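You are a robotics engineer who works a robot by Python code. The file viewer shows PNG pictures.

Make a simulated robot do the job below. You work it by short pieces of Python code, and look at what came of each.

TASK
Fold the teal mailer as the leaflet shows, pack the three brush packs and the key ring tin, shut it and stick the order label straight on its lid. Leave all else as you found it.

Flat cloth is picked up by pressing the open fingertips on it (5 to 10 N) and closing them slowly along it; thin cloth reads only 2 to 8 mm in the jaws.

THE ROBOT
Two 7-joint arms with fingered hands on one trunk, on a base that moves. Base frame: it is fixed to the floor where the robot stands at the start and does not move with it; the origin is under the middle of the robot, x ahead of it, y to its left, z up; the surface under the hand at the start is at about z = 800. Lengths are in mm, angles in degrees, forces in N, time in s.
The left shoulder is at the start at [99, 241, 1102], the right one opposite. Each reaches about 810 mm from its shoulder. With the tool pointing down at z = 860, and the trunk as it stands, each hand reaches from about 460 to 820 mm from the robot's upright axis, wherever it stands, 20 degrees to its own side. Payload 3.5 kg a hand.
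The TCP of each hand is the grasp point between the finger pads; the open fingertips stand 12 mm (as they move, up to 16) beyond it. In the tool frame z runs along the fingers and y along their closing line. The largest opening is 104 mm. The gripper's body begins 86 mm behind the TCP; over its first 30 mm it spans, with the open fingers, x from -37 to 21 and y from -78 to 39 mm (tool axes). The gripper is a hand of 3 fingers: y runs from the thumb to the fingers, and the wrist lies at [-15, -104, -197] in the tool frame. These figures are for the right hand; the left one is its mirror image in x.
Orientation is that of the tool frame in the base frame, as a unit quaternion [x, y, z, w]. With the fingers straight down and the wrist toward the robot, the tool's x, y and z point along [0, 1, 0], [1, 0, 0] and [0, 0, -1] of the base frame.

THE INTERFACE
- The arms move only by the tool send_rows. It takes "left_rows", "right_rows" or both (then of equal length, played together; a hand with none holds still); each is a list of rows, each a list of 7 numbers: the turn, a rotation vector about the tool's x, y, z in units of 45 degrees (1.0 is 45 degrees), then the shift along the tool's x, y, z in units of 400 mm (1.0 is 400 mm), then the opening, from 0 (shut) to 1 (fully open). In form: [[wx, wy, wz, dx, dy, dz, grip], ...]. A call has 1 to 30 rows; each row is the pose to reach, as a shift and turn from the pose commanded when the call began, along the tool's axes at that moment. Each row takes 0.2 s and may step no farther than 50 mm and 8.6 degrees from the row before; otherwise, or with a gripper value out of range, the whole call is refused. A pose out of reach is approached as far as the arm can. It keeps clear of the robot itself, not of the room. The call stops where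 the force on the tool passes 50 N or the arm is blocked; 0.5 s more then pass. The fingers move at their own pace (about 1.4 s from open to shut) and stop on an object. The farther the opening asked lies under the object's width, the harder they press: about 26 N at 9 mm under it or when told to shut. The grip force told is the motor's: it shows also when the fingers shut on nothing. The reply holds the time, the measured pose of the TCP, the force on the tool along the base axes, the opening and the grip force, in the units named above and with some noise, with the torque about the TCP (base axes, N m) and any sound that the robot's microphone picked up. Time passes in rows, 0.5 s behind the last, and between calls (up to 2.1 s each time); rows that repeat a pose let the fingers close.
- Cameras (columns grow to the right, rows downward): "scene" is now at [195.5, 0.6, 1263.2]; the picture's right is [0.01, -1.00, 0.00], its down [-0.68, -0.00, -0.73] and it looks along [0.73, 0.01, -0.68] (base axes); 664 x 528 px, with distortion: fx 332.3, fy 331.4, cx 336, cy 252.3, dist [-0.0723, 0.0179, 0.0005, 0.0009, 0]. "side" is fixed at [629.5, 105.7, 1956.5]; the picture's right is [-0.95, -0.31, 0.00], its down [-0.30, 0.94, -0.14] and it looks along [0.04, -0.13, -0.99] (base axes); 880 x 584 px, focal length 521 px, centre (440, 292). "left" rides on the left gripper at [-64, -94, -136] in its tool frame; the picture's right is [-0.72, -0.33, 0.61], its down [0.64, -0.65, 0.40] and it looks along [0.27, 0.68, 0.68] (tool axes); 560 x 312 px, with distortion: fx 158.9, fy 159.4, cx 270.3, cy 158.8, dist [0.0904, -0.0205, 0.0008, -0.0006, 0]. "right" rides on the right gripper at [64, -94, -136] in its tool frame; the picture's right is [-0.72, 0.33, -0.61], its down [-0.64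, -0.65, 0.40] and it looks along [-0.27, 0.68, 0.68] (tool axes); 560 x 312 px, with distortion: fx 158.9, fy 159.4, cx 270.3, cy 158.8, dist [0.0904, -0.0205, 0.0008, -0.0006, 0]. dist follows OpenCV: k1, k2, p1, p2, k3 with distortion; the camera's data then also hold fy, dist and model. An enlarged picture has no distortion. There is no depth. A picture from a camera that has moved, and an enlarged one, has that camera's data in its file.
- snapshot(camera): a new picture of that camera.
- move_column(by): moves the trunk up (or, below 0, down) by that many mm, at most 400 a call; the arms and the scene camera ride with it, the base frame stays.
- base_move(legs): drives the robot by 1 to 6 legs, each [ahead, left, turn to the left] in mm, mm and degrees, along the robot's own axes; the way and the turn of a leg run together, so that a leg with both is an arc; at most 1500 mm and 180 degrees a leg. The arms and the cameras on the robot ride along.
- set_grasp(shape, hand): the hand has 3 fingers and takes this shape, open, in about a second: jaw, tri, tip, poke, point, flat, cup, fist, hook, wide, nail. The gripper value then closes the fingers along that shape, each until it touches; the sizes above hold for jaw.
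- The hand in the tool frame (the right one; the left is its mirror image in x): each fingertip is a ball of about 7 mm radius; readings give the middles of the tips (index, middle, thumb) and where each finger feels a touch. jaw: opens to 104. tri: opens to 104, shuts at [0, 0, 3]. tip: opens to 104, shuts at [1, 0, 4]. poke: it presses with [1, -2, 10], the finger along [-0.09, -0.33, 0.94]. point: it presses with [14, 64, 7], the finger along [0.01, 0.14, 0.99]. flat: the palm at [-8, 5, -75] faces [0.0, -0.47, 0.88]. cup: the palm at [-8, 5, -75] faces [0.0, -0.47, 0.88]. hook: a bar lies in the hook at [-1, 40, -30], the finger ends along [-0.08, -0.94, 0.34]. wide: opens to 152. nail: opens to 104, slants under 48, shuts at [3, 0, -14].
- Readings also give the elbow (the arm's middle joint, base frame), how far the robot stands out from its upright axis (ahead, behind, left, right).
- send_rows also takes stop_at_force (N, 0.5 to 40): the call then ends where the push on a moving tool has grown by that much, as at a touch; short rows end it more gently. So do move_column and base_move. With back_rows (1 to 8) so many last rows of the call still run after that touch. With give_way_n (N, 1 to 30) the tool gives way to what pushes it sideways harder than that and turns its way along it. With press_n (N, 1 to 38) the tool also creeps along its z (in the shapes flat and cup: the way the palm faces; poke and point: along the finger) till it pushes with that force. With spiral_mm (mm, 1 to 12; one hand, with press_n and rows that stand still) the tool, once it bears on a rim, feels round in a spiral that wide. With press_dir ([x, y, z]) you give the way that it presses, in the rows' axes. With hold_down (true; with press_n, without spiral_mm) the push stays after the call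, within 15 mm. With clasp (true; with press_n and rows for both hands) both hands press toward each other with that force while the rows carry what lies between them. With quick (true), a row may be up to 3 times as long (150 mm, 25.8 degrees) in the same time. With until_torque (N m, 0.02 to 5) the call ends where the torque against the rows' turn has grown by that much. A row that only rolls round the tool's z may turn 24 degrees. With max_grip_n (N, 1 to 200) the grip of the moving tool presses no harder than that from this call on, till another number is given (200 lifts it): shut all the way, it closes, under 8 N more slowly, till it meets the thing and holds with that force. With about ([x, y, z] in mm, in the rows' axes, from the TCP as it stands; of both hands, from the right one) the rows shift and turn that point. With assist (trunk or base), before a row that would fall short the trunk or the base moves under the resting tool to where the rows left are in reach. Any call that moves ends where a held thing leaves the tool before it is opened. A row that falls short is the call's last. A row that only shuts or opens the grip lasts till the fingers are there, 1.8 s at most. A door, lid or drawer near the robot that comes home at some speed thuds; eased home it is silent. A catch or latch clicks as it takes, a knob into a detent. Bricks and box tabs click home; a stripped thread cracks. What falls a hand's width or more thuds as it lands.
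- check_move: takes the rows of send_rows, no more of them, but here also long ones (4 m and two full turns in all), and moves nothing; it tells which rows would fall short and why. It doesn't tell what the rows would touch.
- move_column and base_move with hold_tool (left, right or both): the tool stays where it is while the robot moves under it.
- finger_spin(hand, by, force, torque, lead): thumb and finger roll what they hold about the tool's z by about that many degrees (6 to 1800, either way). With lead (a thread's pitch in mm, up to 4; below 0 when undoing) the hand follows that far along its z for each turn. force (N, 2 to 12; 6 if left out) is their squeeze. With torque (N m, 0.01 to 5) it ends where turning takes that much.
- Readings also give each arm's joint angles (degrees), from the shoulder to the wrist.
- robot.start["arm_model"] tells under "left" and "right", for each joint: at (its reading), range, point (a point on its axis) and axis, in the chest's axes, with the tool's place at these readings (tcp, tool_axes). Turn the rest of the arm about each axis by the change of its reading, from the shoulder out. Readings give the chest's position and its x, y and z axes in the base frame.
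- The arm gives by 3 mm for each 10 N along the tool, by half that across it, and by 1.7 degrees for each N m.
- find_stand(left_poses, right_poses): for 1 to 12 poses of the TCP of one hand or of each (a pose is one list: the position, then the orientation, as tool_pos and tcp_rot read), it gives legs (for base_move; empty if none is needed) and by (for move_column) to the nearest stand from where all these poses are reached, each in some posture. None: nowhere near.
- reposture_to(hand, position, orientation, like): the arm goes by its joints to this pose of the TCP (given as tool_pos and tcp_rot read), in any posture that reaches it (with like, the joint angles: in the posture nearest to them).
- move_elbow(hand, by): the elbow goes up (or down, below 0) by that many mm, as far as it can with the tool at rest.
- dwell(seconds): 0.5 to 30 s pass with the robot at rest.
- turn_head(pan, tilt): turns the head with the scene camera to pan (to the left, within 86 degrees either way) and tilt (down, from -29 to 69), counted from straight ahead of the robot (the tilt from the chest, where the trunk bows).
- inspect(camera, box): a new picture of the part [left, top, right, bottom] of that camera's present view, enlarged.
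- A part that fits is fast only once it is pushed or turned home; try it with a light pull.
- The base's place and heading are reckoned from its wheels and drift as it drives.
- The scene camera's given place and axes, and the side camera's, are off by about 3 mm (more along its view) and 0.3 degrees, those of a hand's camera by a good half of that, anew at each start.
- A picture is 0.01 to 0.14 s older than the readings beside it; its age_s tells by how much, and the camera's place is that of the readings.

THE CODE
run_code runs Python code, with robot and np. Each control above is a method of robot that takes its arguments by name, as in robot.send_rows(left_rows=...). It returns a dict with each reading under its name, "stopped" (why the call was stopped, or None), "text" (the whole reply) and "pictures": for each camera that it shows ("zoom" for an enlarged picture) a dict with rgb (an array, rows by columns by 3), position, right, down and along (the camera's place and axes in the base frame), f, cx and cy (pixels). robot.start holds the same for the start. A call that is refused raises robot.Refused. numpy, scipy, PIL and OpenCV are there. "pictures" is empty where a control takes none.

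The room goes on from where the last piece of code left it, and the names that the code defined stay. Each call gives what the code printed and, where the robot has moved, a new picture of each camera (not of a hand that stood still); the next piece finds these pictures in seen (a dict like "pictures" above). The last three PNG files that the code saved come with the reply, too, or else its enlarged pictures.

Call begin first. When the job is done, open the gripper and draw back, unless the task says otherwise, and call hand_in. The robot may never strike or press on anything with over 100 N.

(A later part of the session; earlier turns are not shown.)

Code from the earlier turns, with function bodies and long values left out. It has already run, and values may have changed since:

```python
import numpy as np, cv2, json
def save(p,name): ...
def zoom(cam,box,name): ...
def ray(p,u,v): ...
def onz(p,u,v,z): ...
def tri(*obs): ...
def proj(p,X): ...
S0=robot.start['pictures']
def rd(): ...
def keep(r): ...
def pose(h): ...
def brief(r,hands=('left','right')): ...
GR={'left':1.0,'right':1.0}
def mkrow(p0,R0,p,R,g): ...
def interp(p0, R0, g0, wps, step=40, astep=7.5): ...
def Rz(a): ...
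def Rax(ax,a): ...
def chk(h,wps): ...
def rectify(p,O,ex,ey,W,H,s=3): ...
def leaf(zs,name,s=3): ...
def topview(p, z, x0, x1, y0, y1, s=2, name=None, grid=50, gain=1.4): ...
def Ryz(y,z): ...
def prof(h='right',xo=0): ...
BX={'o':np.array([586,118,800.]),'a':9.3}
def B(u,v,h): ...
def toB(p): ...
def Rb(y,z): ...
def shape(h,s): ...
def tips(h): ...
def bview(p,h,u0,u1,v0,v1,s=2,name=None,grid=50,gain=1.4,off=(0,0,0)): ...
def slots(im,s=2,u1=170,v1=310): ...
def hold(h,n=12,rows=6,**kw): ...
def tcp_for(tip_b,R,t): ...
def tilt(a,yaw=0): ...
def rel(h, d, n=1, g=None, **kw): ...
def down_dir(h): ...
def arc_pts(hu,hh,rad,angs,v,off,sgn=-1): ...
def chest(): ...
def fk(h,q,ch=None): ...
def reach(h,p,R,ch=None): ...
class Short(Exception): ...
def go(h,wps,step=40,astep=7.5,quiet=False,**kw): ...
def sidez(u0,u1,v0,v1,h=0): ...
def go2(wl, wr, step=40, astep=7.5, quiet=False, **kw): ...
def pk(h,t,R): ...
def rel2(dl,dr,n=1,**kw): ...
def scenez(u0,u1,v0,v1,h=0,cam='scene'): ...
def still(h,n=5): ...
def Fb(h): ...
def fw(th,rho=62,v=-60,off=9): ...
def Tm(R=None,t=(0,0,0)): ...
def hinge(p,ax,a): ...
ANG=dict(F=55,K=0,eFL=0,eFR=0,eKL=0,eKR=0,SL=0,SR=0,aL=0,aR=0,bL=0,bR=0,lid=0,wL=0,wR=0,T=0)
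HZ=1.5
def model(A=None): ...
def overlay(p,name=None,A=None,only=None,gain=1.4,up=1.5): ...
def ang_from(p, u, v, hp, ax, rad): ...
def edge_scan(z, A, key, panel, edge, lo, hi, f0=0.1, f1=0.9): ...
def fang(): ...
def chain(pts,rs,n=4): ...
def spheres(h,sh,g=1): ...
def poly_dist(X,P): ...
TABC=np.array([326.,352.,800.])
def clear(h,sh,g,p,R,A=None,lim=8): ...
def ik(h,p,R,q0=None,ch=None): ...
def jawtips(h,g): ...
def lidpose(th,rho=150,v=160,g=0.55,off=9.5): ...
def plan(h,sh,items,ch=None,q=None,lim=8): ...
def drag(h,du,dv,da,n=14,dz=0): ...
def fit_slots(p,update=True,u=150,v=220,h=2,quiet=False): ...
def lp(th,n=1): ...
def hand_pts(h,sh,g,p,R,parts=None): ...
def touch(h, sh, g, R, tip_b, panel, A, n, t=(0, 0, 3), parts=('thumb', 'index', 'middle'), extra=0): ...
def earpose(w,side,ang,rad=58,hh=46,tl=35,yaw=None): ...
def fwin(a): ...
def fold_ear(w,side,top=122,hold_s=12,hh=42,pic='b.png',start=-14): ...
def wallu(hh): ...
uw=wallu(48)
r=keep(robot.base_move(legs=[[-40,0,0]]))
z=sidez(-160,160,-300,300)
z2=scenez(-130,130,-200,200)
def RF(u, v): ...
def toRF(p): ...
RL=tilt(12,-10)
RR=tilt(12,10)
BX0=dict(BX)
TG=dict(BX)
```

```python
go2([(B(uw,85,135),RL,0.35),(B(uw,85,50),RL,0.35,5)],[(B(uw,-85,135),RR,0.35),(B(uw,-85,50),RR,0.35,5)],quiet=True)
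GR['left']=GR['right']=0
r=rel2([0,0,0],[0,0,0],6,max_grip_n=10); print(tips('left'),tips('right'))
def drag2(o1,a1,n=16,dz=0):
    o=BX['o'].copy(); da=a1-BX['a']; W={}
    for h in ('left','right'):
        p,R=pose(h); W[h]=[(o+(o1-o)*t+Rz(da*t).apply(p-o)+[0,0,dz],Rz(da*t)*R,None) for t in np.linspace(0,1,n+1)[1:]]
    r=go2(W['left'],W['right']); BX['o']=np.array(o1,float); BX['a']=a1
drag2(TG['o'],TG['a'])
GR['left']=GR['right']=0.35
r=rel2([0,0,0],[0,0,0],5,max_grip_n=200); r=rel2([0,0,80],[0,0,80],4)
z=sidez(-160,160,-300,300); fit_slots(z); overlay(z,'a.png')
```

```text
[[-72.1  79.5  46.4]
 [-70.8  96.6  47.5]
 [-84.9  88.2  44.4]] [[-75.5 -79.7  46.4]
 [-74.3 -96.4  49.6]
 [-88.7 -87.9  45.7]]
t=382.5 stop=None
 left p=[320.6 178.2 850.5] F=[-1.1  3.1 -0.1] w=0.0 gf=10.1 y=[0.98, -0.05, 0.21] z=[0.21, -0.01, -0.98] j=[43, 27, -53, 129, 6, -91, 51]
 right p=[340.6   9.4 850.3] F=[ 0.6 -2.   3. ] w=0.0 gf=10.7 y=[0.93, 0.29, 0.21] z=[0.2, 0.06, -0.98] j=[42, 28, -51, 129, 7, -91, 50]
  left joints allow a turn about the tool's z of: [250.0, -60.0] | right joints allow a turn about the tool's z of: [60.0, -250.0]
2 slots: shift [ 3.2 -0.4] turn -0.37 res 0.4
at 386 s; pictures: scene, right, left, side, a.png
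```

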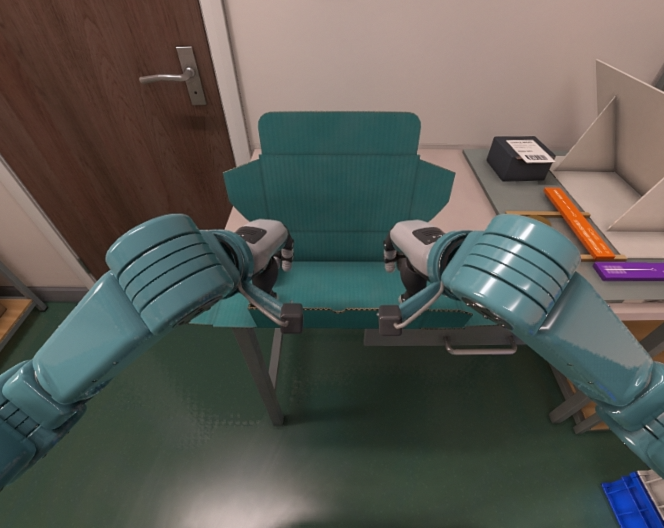

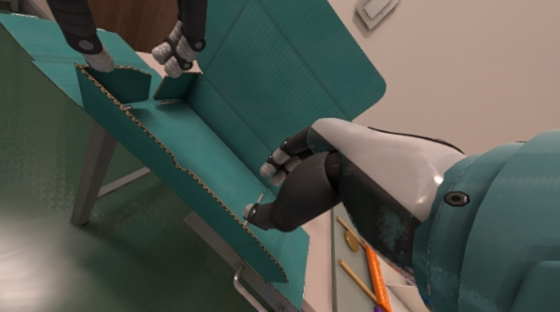

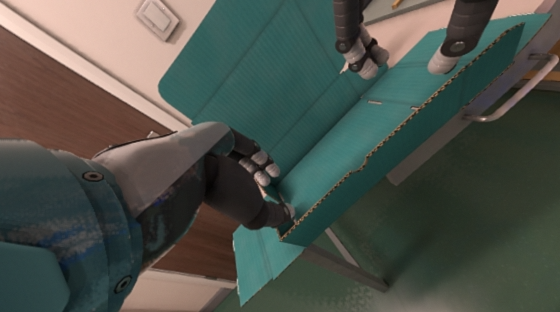

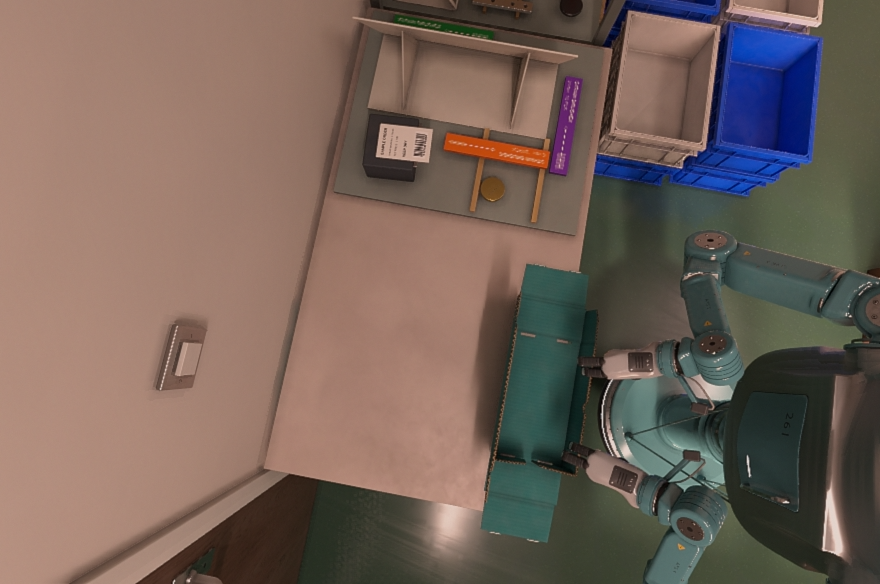

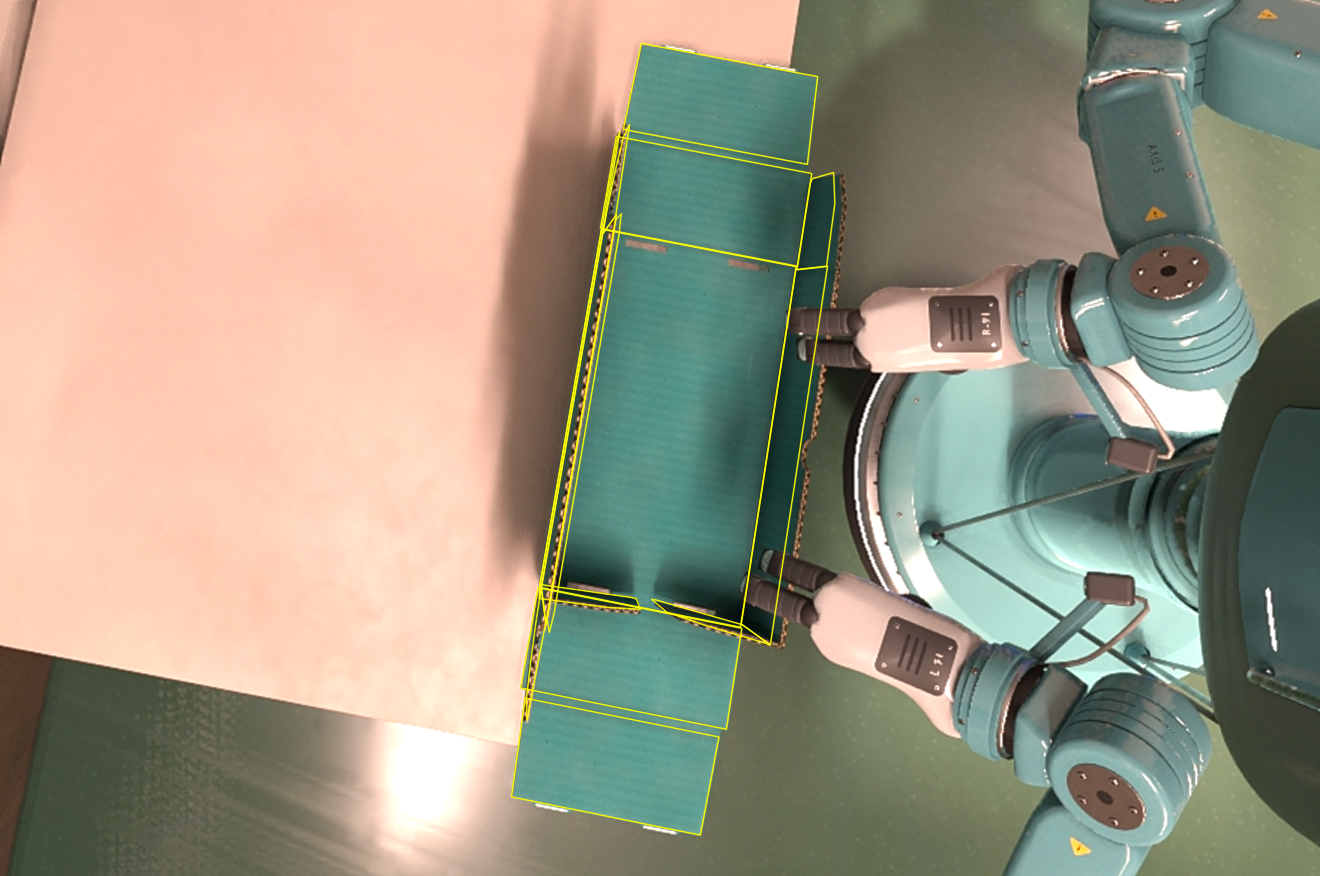

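```python
ANG.update(F=78,K=84)
Rh=tilt(5,-25)
plan('left','jaw',[('hold',(B(5,15,13),Rh,0),{})],lim=15)
plan('right','jaw',[(a,earpose('K','R',a,hh=42),dict(eKR=a)) for a in (-14,45,122)]);
plan('right','jaw',[(a,earpose('F','R',a,hh=42),dict(eFR=a,eKR=90)) for a in (-20,45,122)]);
go2([(B(5,15,125),Rh,0,8),(B(5,15,25),Rh,0,5)],[(B(-20,-200,150),tilt(25,45),0),(B(30,-260,140),tilt(35,70),0)],quiet=True)
go('left',[(B(5,15,5),Rh,0,8)],stop_at_force=3,quiet=True)
hold('left',18,rows=8,press_dir=down_dir('left')); print(tips('left'))
fold_ear('K','R',hold_s=5)
z=sidez(-110,110,-260,-60,80); overlay(z,'a.png',dict(eKR=90))
```

```text
hold reach 433 err 0 [58, 16, -57, 95, 25, -72, 35] ['thumb/floor -1', 'thumb/table 2', 'index/floor -1', 'index/table 2', 'middle/floor -1', 'middle/table 2']
-14 reach 591 err 6 [78, 18, -48, 12, 127, -74, -101] ['thumb/eKR 0', 'index/eKR 7']
45 reach 529 err 0 [54, 33, -30, 61, 112, -67, -78] ['index/eKR 0']
122 reach 485 err 0 [46, 29, -26, 79, 100, -60, -66] ['index/eKR 5', 'middle/eKR 0']
-20 reach 377 err 0 [24, 66, -36, 111, 133, -36, -82] ['middle/eFR 0']
45 reach 430 err 0 [31, 51, -26, 96, 118, -53, -71] ['middle/eFR 0']
122 reach 437 err 0 [42, 42, -36, 94, 108, -47, -61] ['index/eFR 0']
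t=392.8 stop=None
 left p=[417.2 118.  813.7] F=[-3.9  3.1 18.9] w=0.0 gf=25.7 y=[0.95, -0.31, 0.1] z=[0.09, -0.03, -1.0] j=[53, 13, -51, 95, 21, -74, 30]
  left joints allow a turn about the tool's z of: [100.0, -110.0]
[[ 5.3  6.5 11.2]
 [13.  24.2 12. ]
 [ 6.7 16.1 12.6]]
Traceback (most recent call last):
  File "code52", line 10, in <module>
    fold_ear('K','R',hold_s=5)
    ~~~~~~~~^^^^^^^^^^^^^^^^^^
  File "code47", line 6, in fold_ear
    go(h,[(w0[0]+out+[0,0,75],w0[1],0),(w0[0]+out,w0[1],0),w0],quiet=True)
    ~~^^^^^^^^^^^^^^^^^^^^^^^^^^^^^^^^^^^^^^^^^^^^^^^^^^^^^^^^^^^^^^^^^^^^
  File "code23", line 27, in go
    if max(d)>572 and d[0]<572 or d[-1]>572: raise Short('too far: %.0f'%max(d))
                                             ^^^^^^^^^^^^^^^^^^^^^^^^^^^^^^^^^^^
Short: too far: 603
at 393 s; pictures: scene, right, left, side
```

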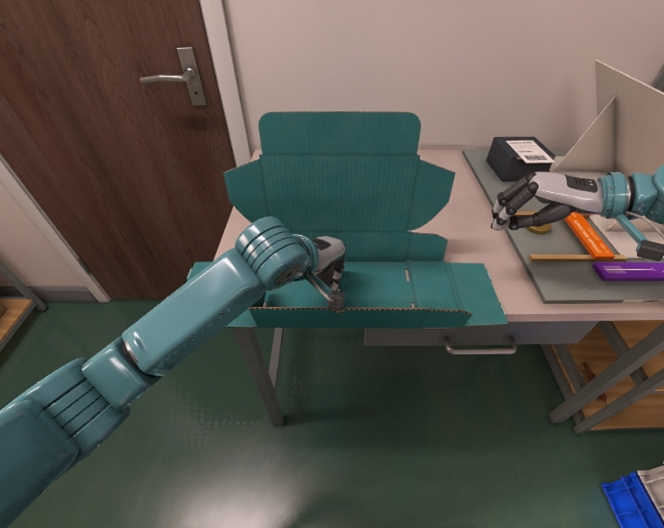

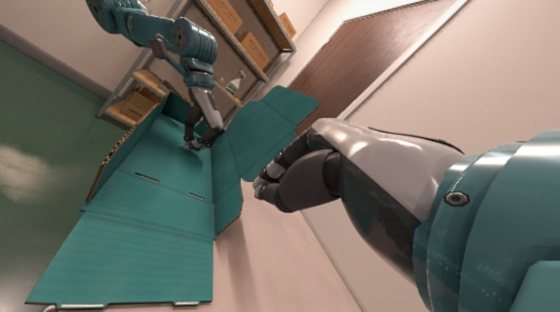

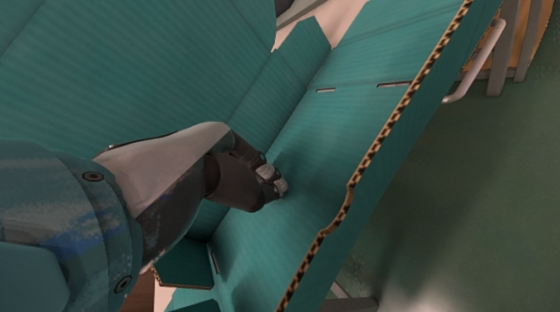

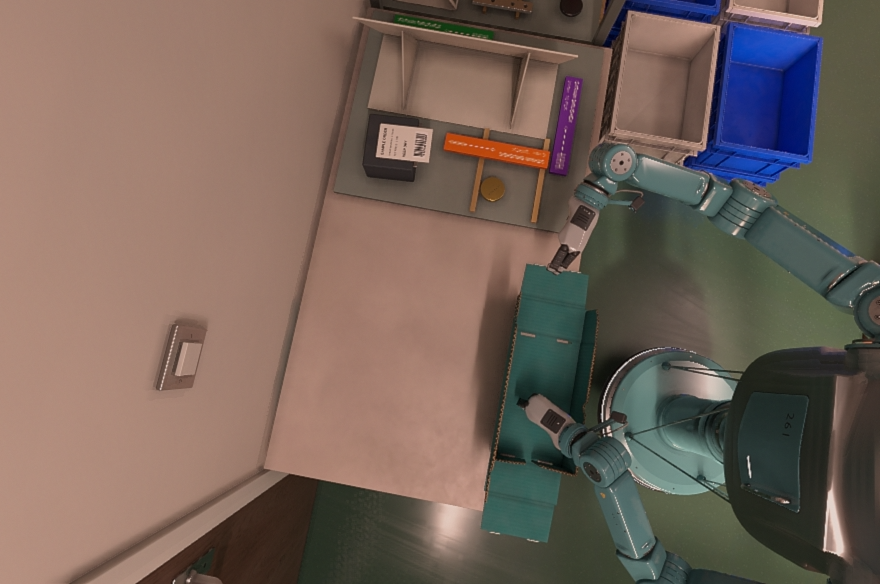

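```python
_earpose=earpose
def earpose(w,side,ang,hh=42):
    return _earpose(w,side,ang,rad=np.interp(ang,[0,40],[62,58]) if w=='K' else 58,hh=hh,tl=32,yaw=np.interp(ang,[0,60],[54,66]) if w=='K' else 66)
plan('right','jaw',[(a,earpose('K','R',a,hh=42),dict(eKR=a)) for a in (-12,0,20,45,122)]);
w0=earpose('K','R',-12); print(toB(w0[0]),reach('right',w0[0]+Rz(BX['a']).apply([0,-45,0]),w0[1]), clear('right','jaw',0,w0[0],w0[1]))
```

```text
-12 reach 545 err 0 [58, 25, -25, 53, 96, -55, -70] ['thumb/eKR 0']
0 reach 525 err 0 [52, 28, -21, 63, 93, -56, -65] ['thumb/eKR 0', 'index/eKR 5']
20 reach 513 err 0 [49, 29, -18, 68, 94, -61, -65] ['thumb/eKR 4', 'index/eKR 0']
45 reach 504 err 0 [47, 30, -18, 72, 95, -65, -66] ['index/eKR 0']
122 reach 470 err 0 [43, 27, -21, 84, 89, -61, -57] ['index/eKR 5', 'middle/eKR 0']
[ 124.3 -191.    39.7] 555.8927580619643 []
at 393 s; pictures: none, as the robot has not moved
```

```python
fold_ear('K','R',hold_s=5,start=-12)
z=sidez(-110,110,-260,-60,80); overlay(z,'a.png',dict(eKR=90))
```

```text
[ 0.3 -0.7 -0.7]
at 409 s; pictures: scene, right, side, b.png, a.png
```

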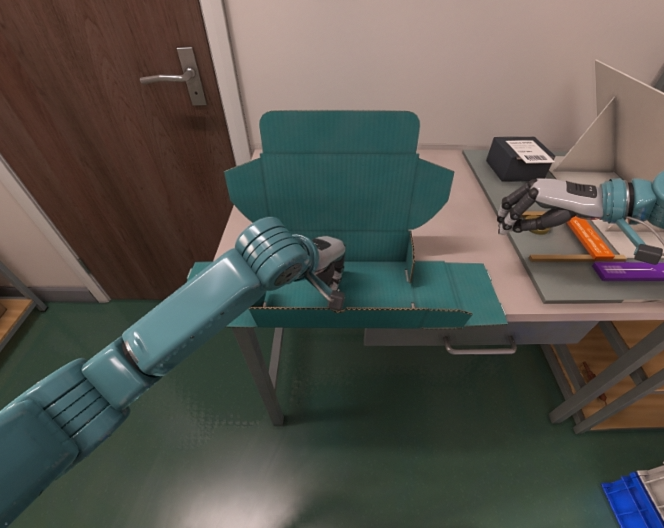

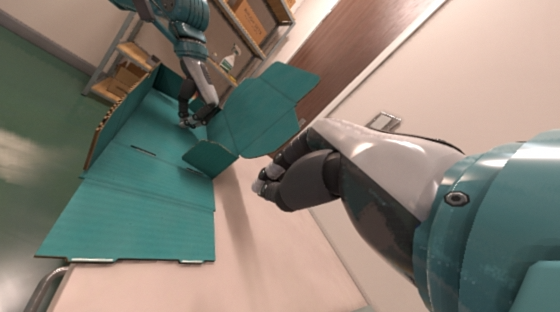

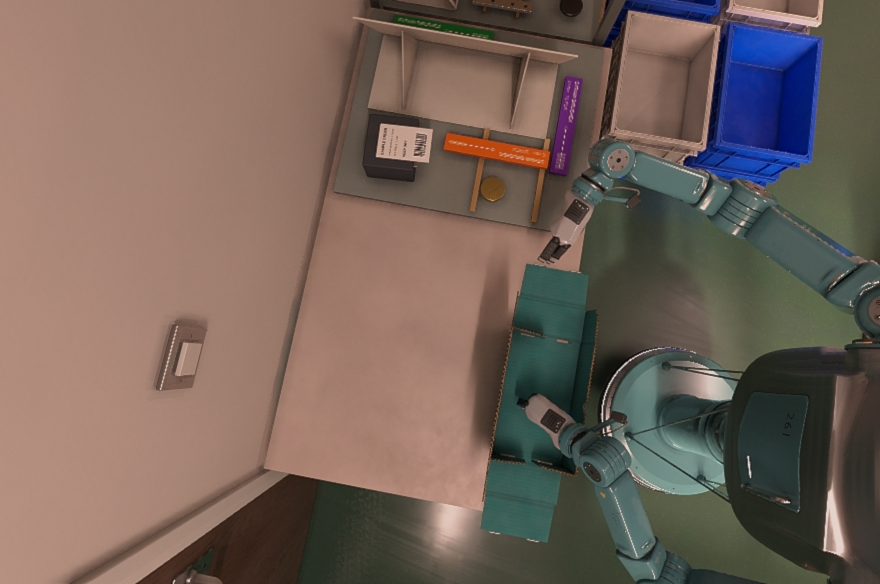

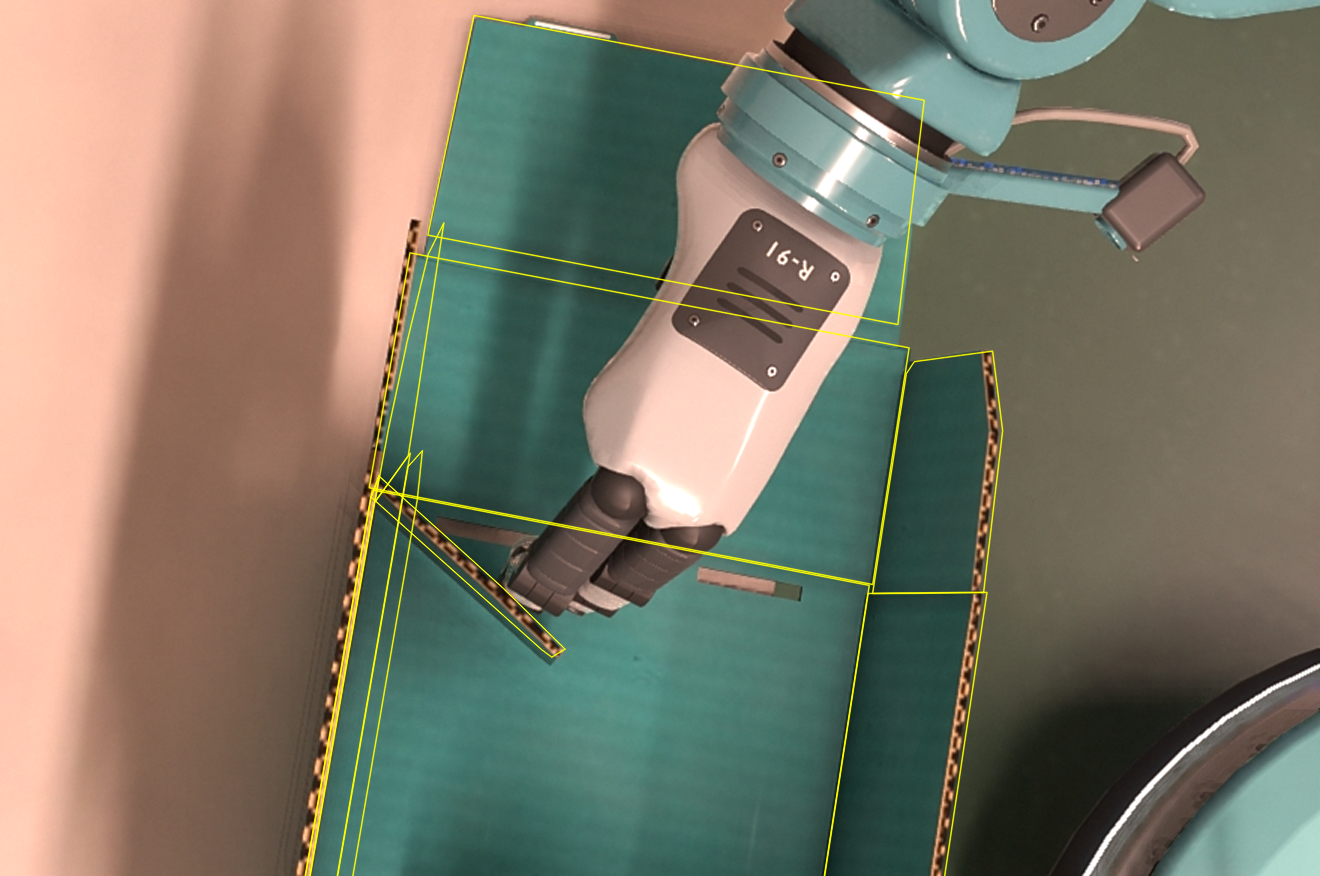

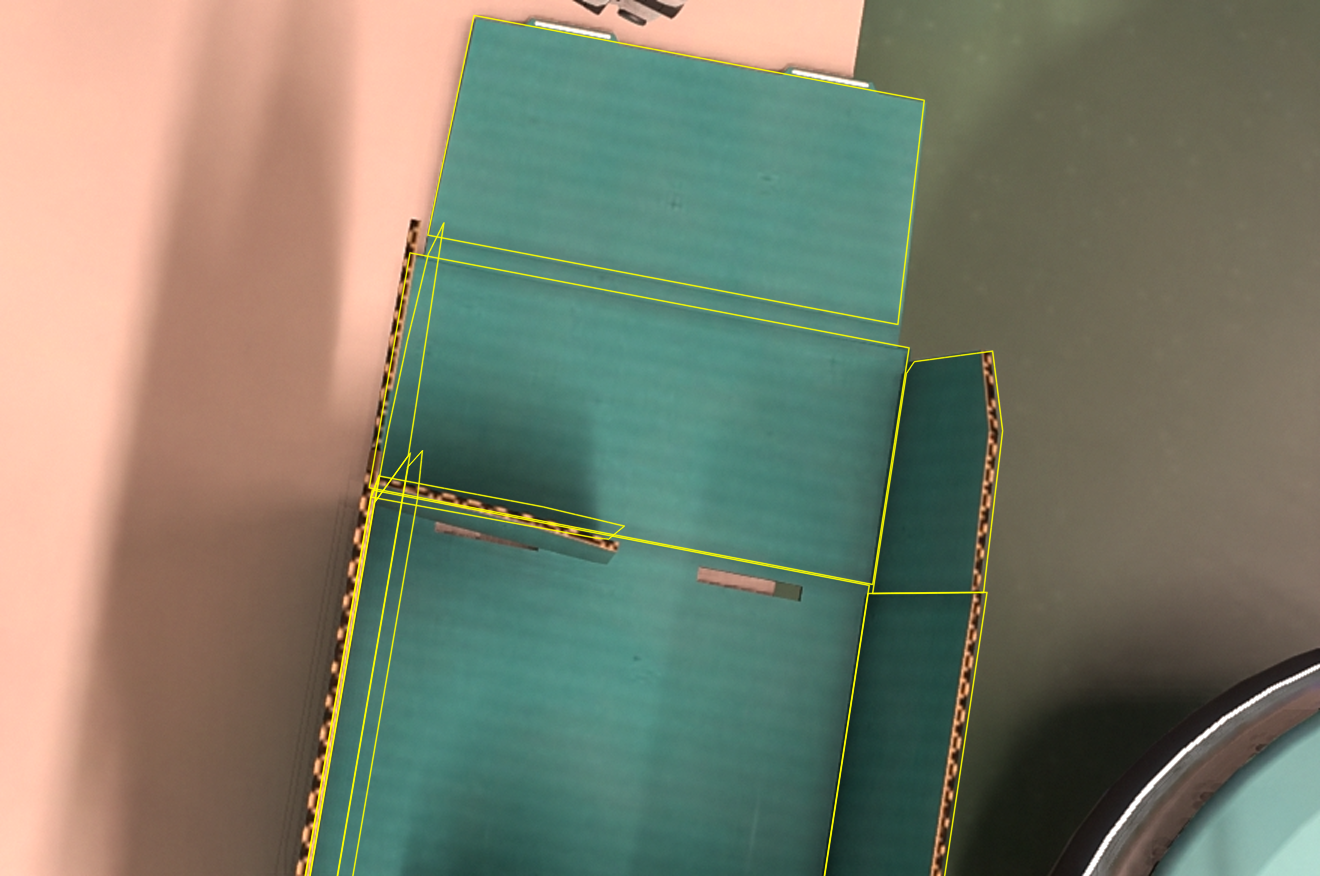

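```python
ANG.update(eKR=95,K=83,lid=0,F=80)
go('right',[(B(-70,-270,140),None,0)],quiet=True)
fold_ear('F','R',top=114,hold_s=4,start=-20)
ANG.update(eFR=90,F=85)
z=sidez(-110,110,-300,300,80); overlay(z,'a.png')
```

```text
[-0.2 -0.5  0.4]
at 425 s; pictures: scene, right, side, b.png, a.png
```

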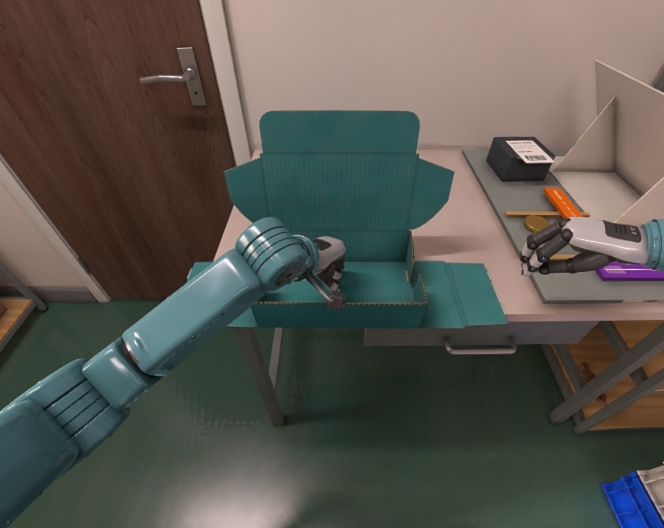

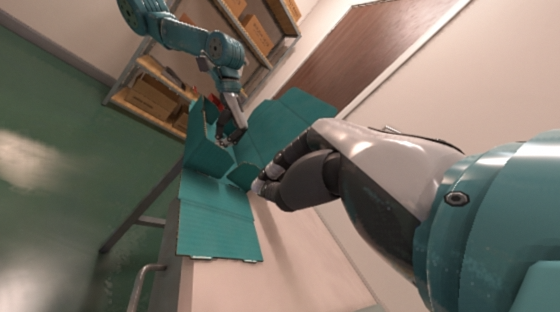

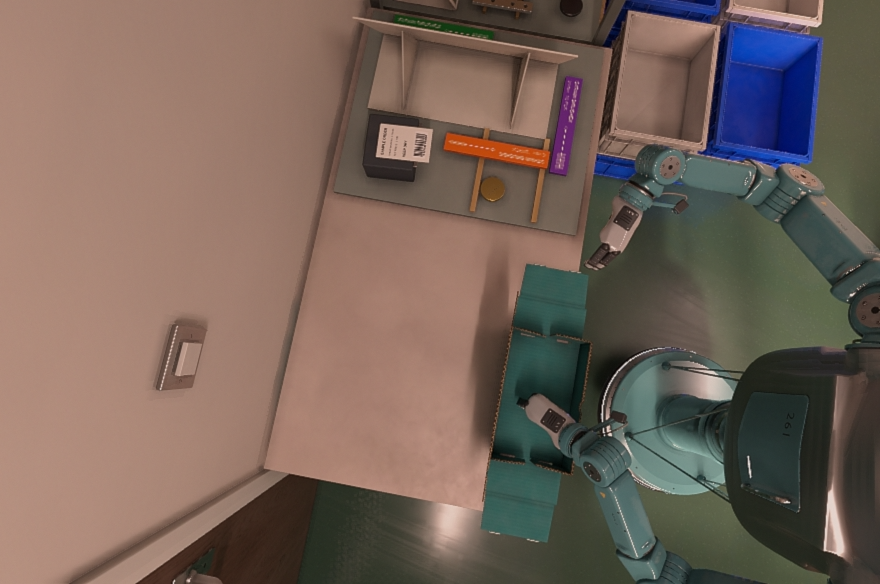

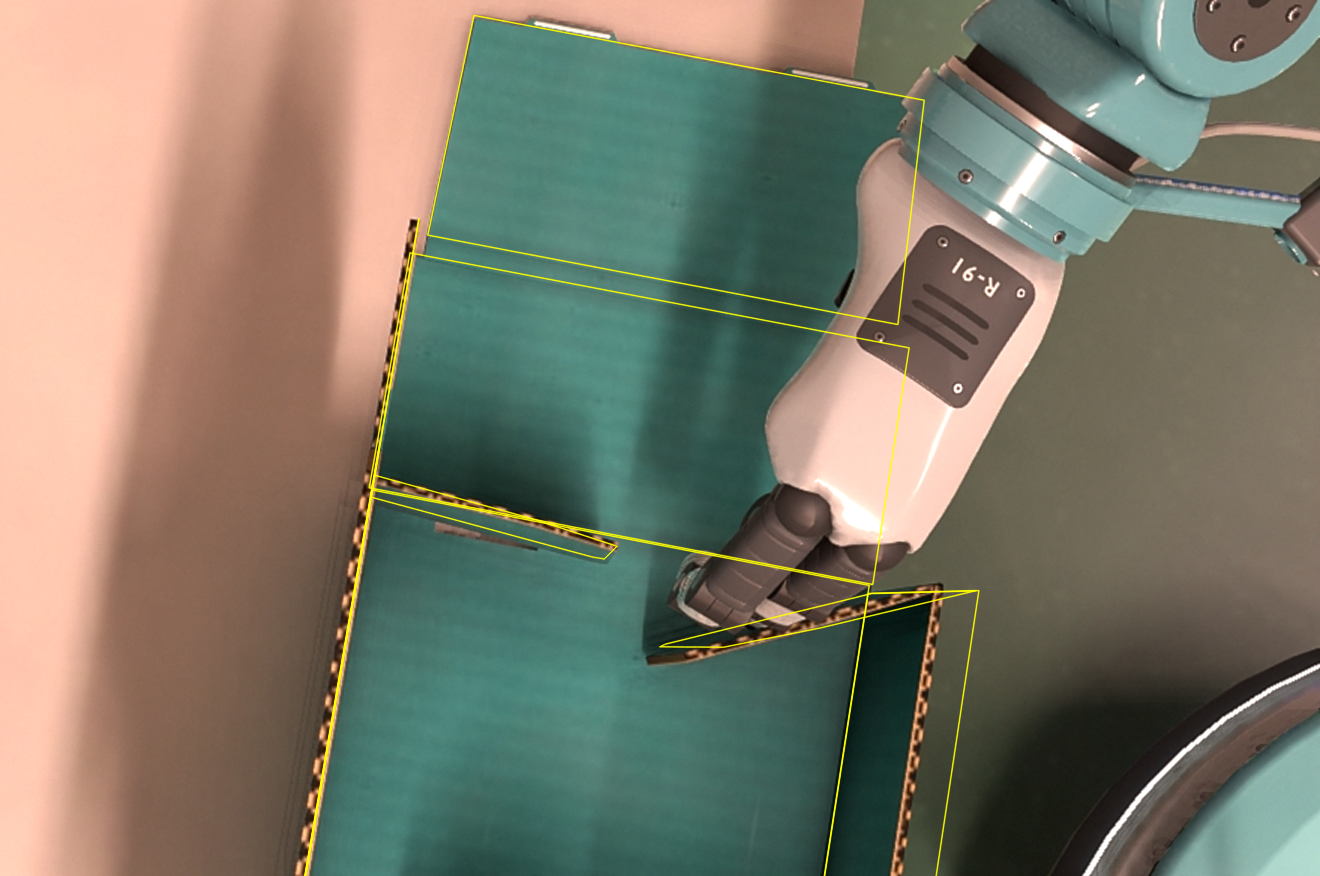

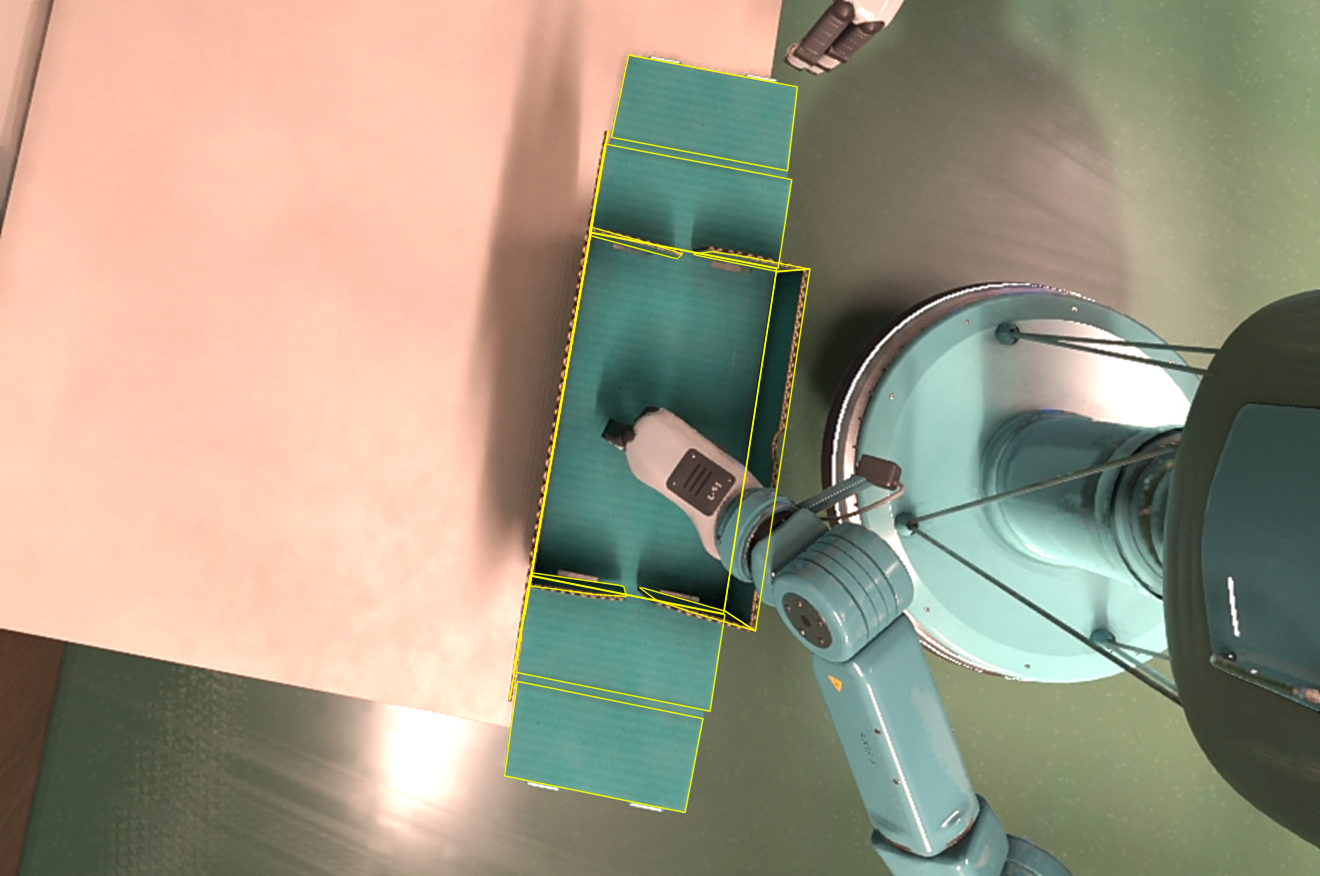

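```python
TABC=TABC+Rz(7.3).apply([3,-3,0]); print(toB(TABC))
def sidepose(side,th,rad=60):
    s=1 if side=='L' else -1; h='left' if s>0 else 'right'; t=np.radians(th)
    er=np.array([0,s*np.cos(t),np.sin(t)]); n=np.array([0,-s*np.sin(t),np.cos(t)])
    yaw=np.interp(th,[0,30,90],[20,25,55]); dn=np.radians(np.interp(th,[0,40,90],[3,5,15]))
    R=Rz(-s*yaw)*Rb([0,s,0],[np.cos(dn),0,-np.sin(dn)])
    u=np.interp(th,[0,35,70,90],[-66,-66,-45,-40])
    return touch(h,'jaw',0,R,np.array([u,s*138.5,HZ])+rad*er,'S'+side,{'S'+side:th},n)
plan('right','jaw',[(a,sidepose('R',a),dict(SR=a)) for a in (-6,0,10,20,35,50,70,90)]);
print([toB(sidepose('R',a)[0]) for a in (-6,0,35,90)])
w=sidepose('R',-6); wa=(w[0]+Rz(BX['a']).apply([-45,0,0]),w[1],0)
chk('right',[(B(-130,-240,90),w[1]),wa[:2],w[:2],sidepose('R',45)[:2],sidepose('R',90)[:2]])
```

```text
[-52.5 254.1   0. ]
-6 reach 409 err 0 [-6, 8, -21, 102, 86, 39, 6] ['thumb/SR 8', 'index/SR 0', 'index/IR 1', 'index/table 5', 'middle/table 6']
0 reach 402 err 0 [-5, 12, -25, 104, 92, 44, 4] ['thumb/SR 5', 'index/SR 0', 'index/IR 0', 'index/table 5', 'middle/table 6']
10 reach 388 err 0 [-5, 15, -25, 108, 97, 44, 0] ['thumb/SR 2', 'index/SR 0', 'index/IR 1', 'index/table 6', 'middle/table 6']
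20 reach 375 err 0 [-6, 17, -25, 111, 101, 43, -5] ['thumb/SR 0', 'index/SR 0', 'index/IR 3', 'middle/table 6']
35 reach 359 err 0 [-6, 19, -24, 116, 108, 39, -10] ['thumb/SR 0', 'index/SR 3', 'index/IR 7']
50 reach 344 err 0 [0, 31, -29, 119, 121, 41, -14] ['thumb/SR -0', 'index/SR 4']
70 reach 335 err 0 [15, 47, -44, 121, 135, 45, -12] ['thumb/SR -0', 'index/SR 6']
90 reach 333 err 0 [38, 58, -67, 122, 142, 44, -5] ['thumb/eFR 3', 'thumb/SR 0', 'index/SR 6']
[array([ -68.8, -197.3,  -22.3]), array([ -68.8, -199.5,  -14.3]), array([ -68.7, -196.8,   25. ]), array([ -41.7, -153.9,   62.3])]
every row is in reach
right fingertips at the last pose, as now bent (base frame): [[390.0, -51.0, 871.0], [390.0, -56.0, 856.0], [388.0, -56.0, 864.0]]
at 425 s; pictures: scene, side
```

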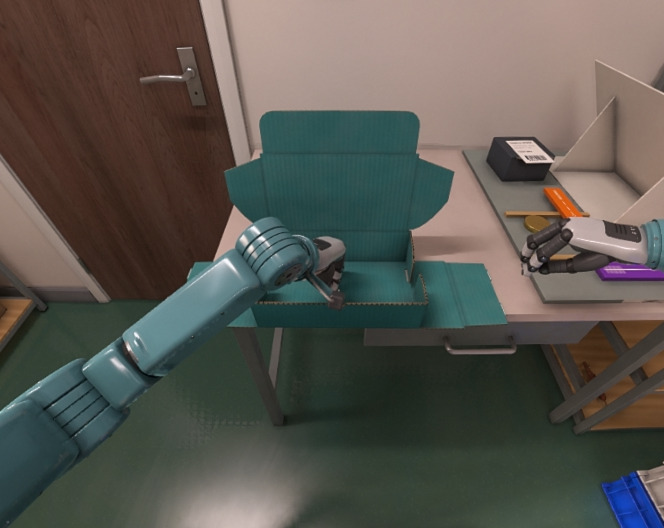

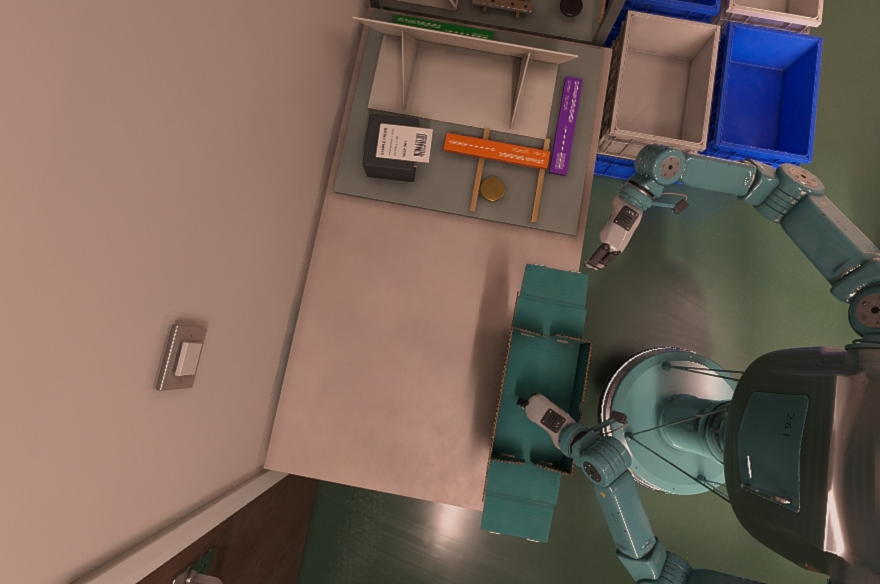

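```python
for a,b in (((414,436),(450,352)),((489,429),(513,352))):
    x,e=tri((S0['scene'],*a),(seen['scene'],*b)); print('handle',toB(x),e)
go('right',[(B(-130,-240,90),w[1],0),wa],quiet=True)
go('right',[w+(5,)]); print(tips('right'))
```

```text
handle [ -60.4 -226.6 -123.6] [2.4, 2.4]
handle [ -69.9 -349.2 -110.3] [2.3, 2.3]
t=431.3 stop=None
 right p=[ 368.6 -101.7  774.2] F=[ 0.2 -0.1  0.3] w=0.0 gf=25.9 y=[0.45, -0.89, -0.0] z=[0.89, 0.45, -0.05] j=[-4, 12, -26, 101, 90, 45, 7]
  right joints allow a turn about the tool's z of: [60.0, -360.0]
[[ -65.7 -197.   -18.8]
 [ -64.9 -199.9  -35. ]
 [ -67.4 -199.4  -27.2]]
at 431 s; pictures: scene, right, side
```

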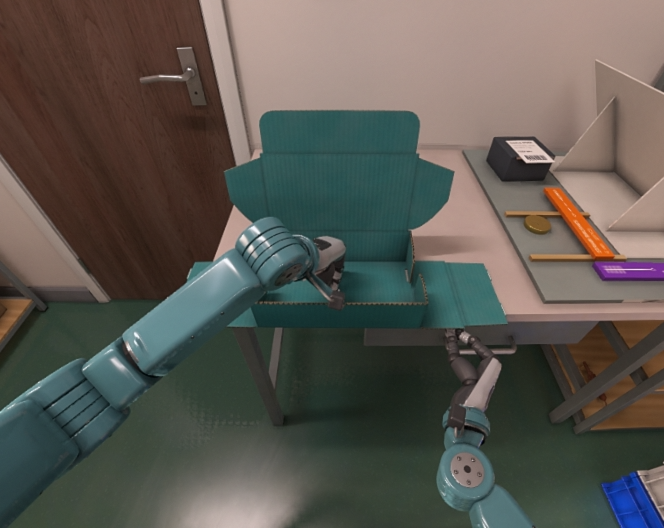

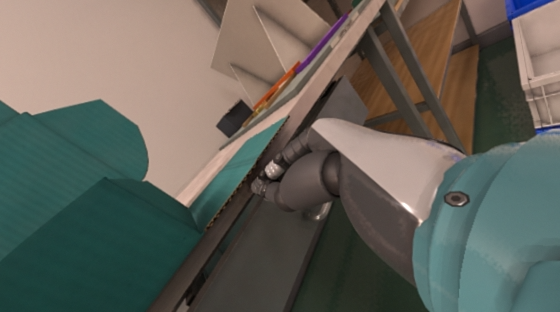

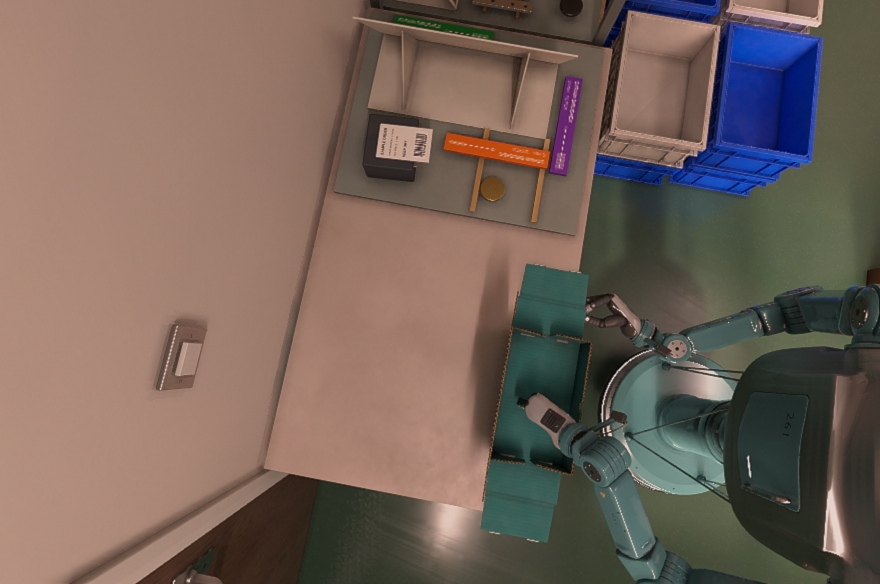

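```python
for a0,a1 in ((-4,20),(24,52),(56,80)):
    go('right',[sidepose('R',a) for a in range(a0,a1+1,4)]+[(None,None,None,4)],quiet=True); print(a1,Fb('right'),Fb('left'))
z=sidez(-110,110,-260,-60,150); overlay(z,'a.png',dict(SR=80))
```

```text
20 [-0.3  0.3 -2.9] [-1.2  0.8 17.7]
52 [-0.3  0.  -1. ] [-1.4  1.  17.3]
80 [-0.2 -2.  -1.1] [-2.   1.2 16.5]
at 439 s; pictures: scene, right, side, a.png
```

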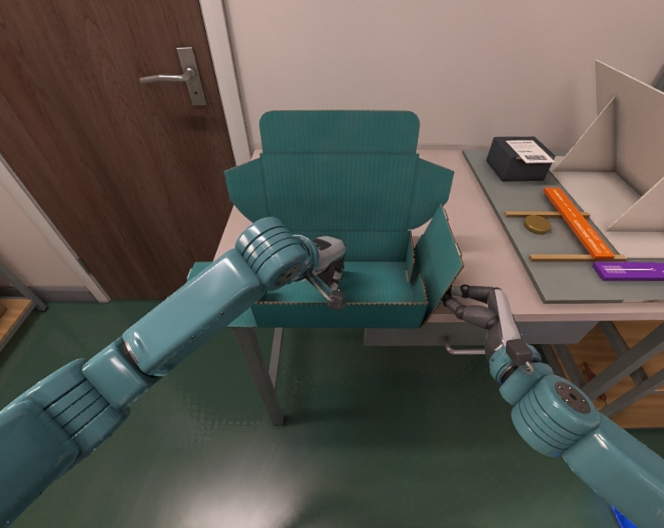

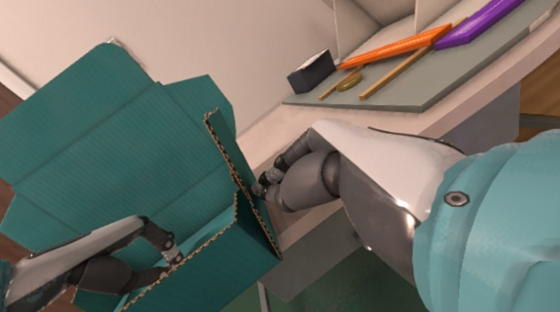

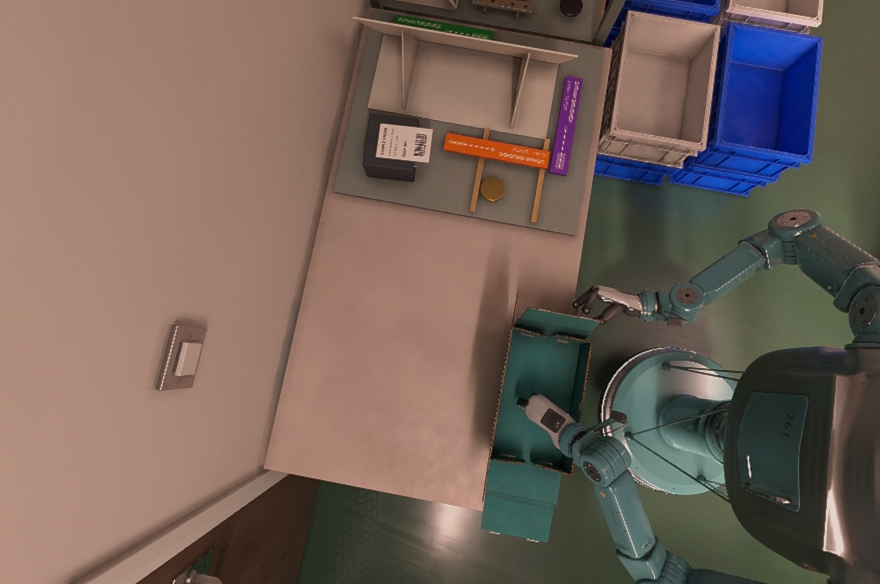

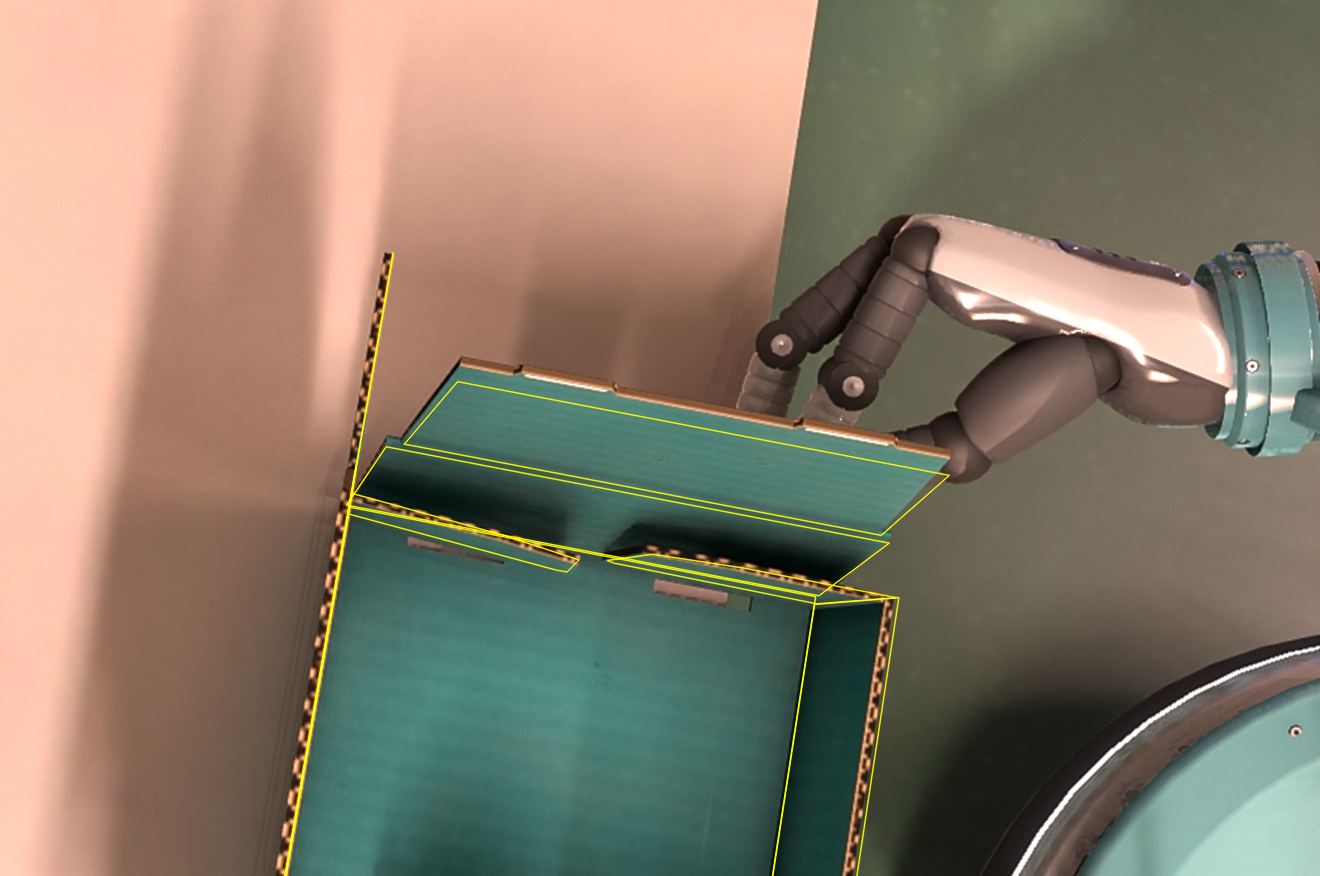

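```python
for a in (84,88,91,94):
    go('right',[sidepose('R',a)+(2,),(None,None,None,4)],quiet=True); print(a,Fb('right'))
    if np.linalg.norm(Fb('right'))>4: break
z=sidez(-110,110,-260,-60,150); overlay(z,'b.png',dict(SR=90))
keep(robot.dwell(seconds=30)); print(Fb('right'))
go('right',[sidepose('R',a) for a in range(88,63,-4)],quiet=True)
r=rel('right',[-50,-40,0],3)
z=sidez(-110,110,-260,-60,150); overlay(z,'a.png',dict(SR=75))
```

```text
84 [-0.4 -2.3 -0.3]
88 [-1.1 -2.6 -0.1]
91 [-0.2 -0.8 -0.2]
94 [ 0.7 -0.2  0.1]
[-0.1 -1.1  0.5]
at 481 s; pictures: scene, right, side, b.png, a.png
```

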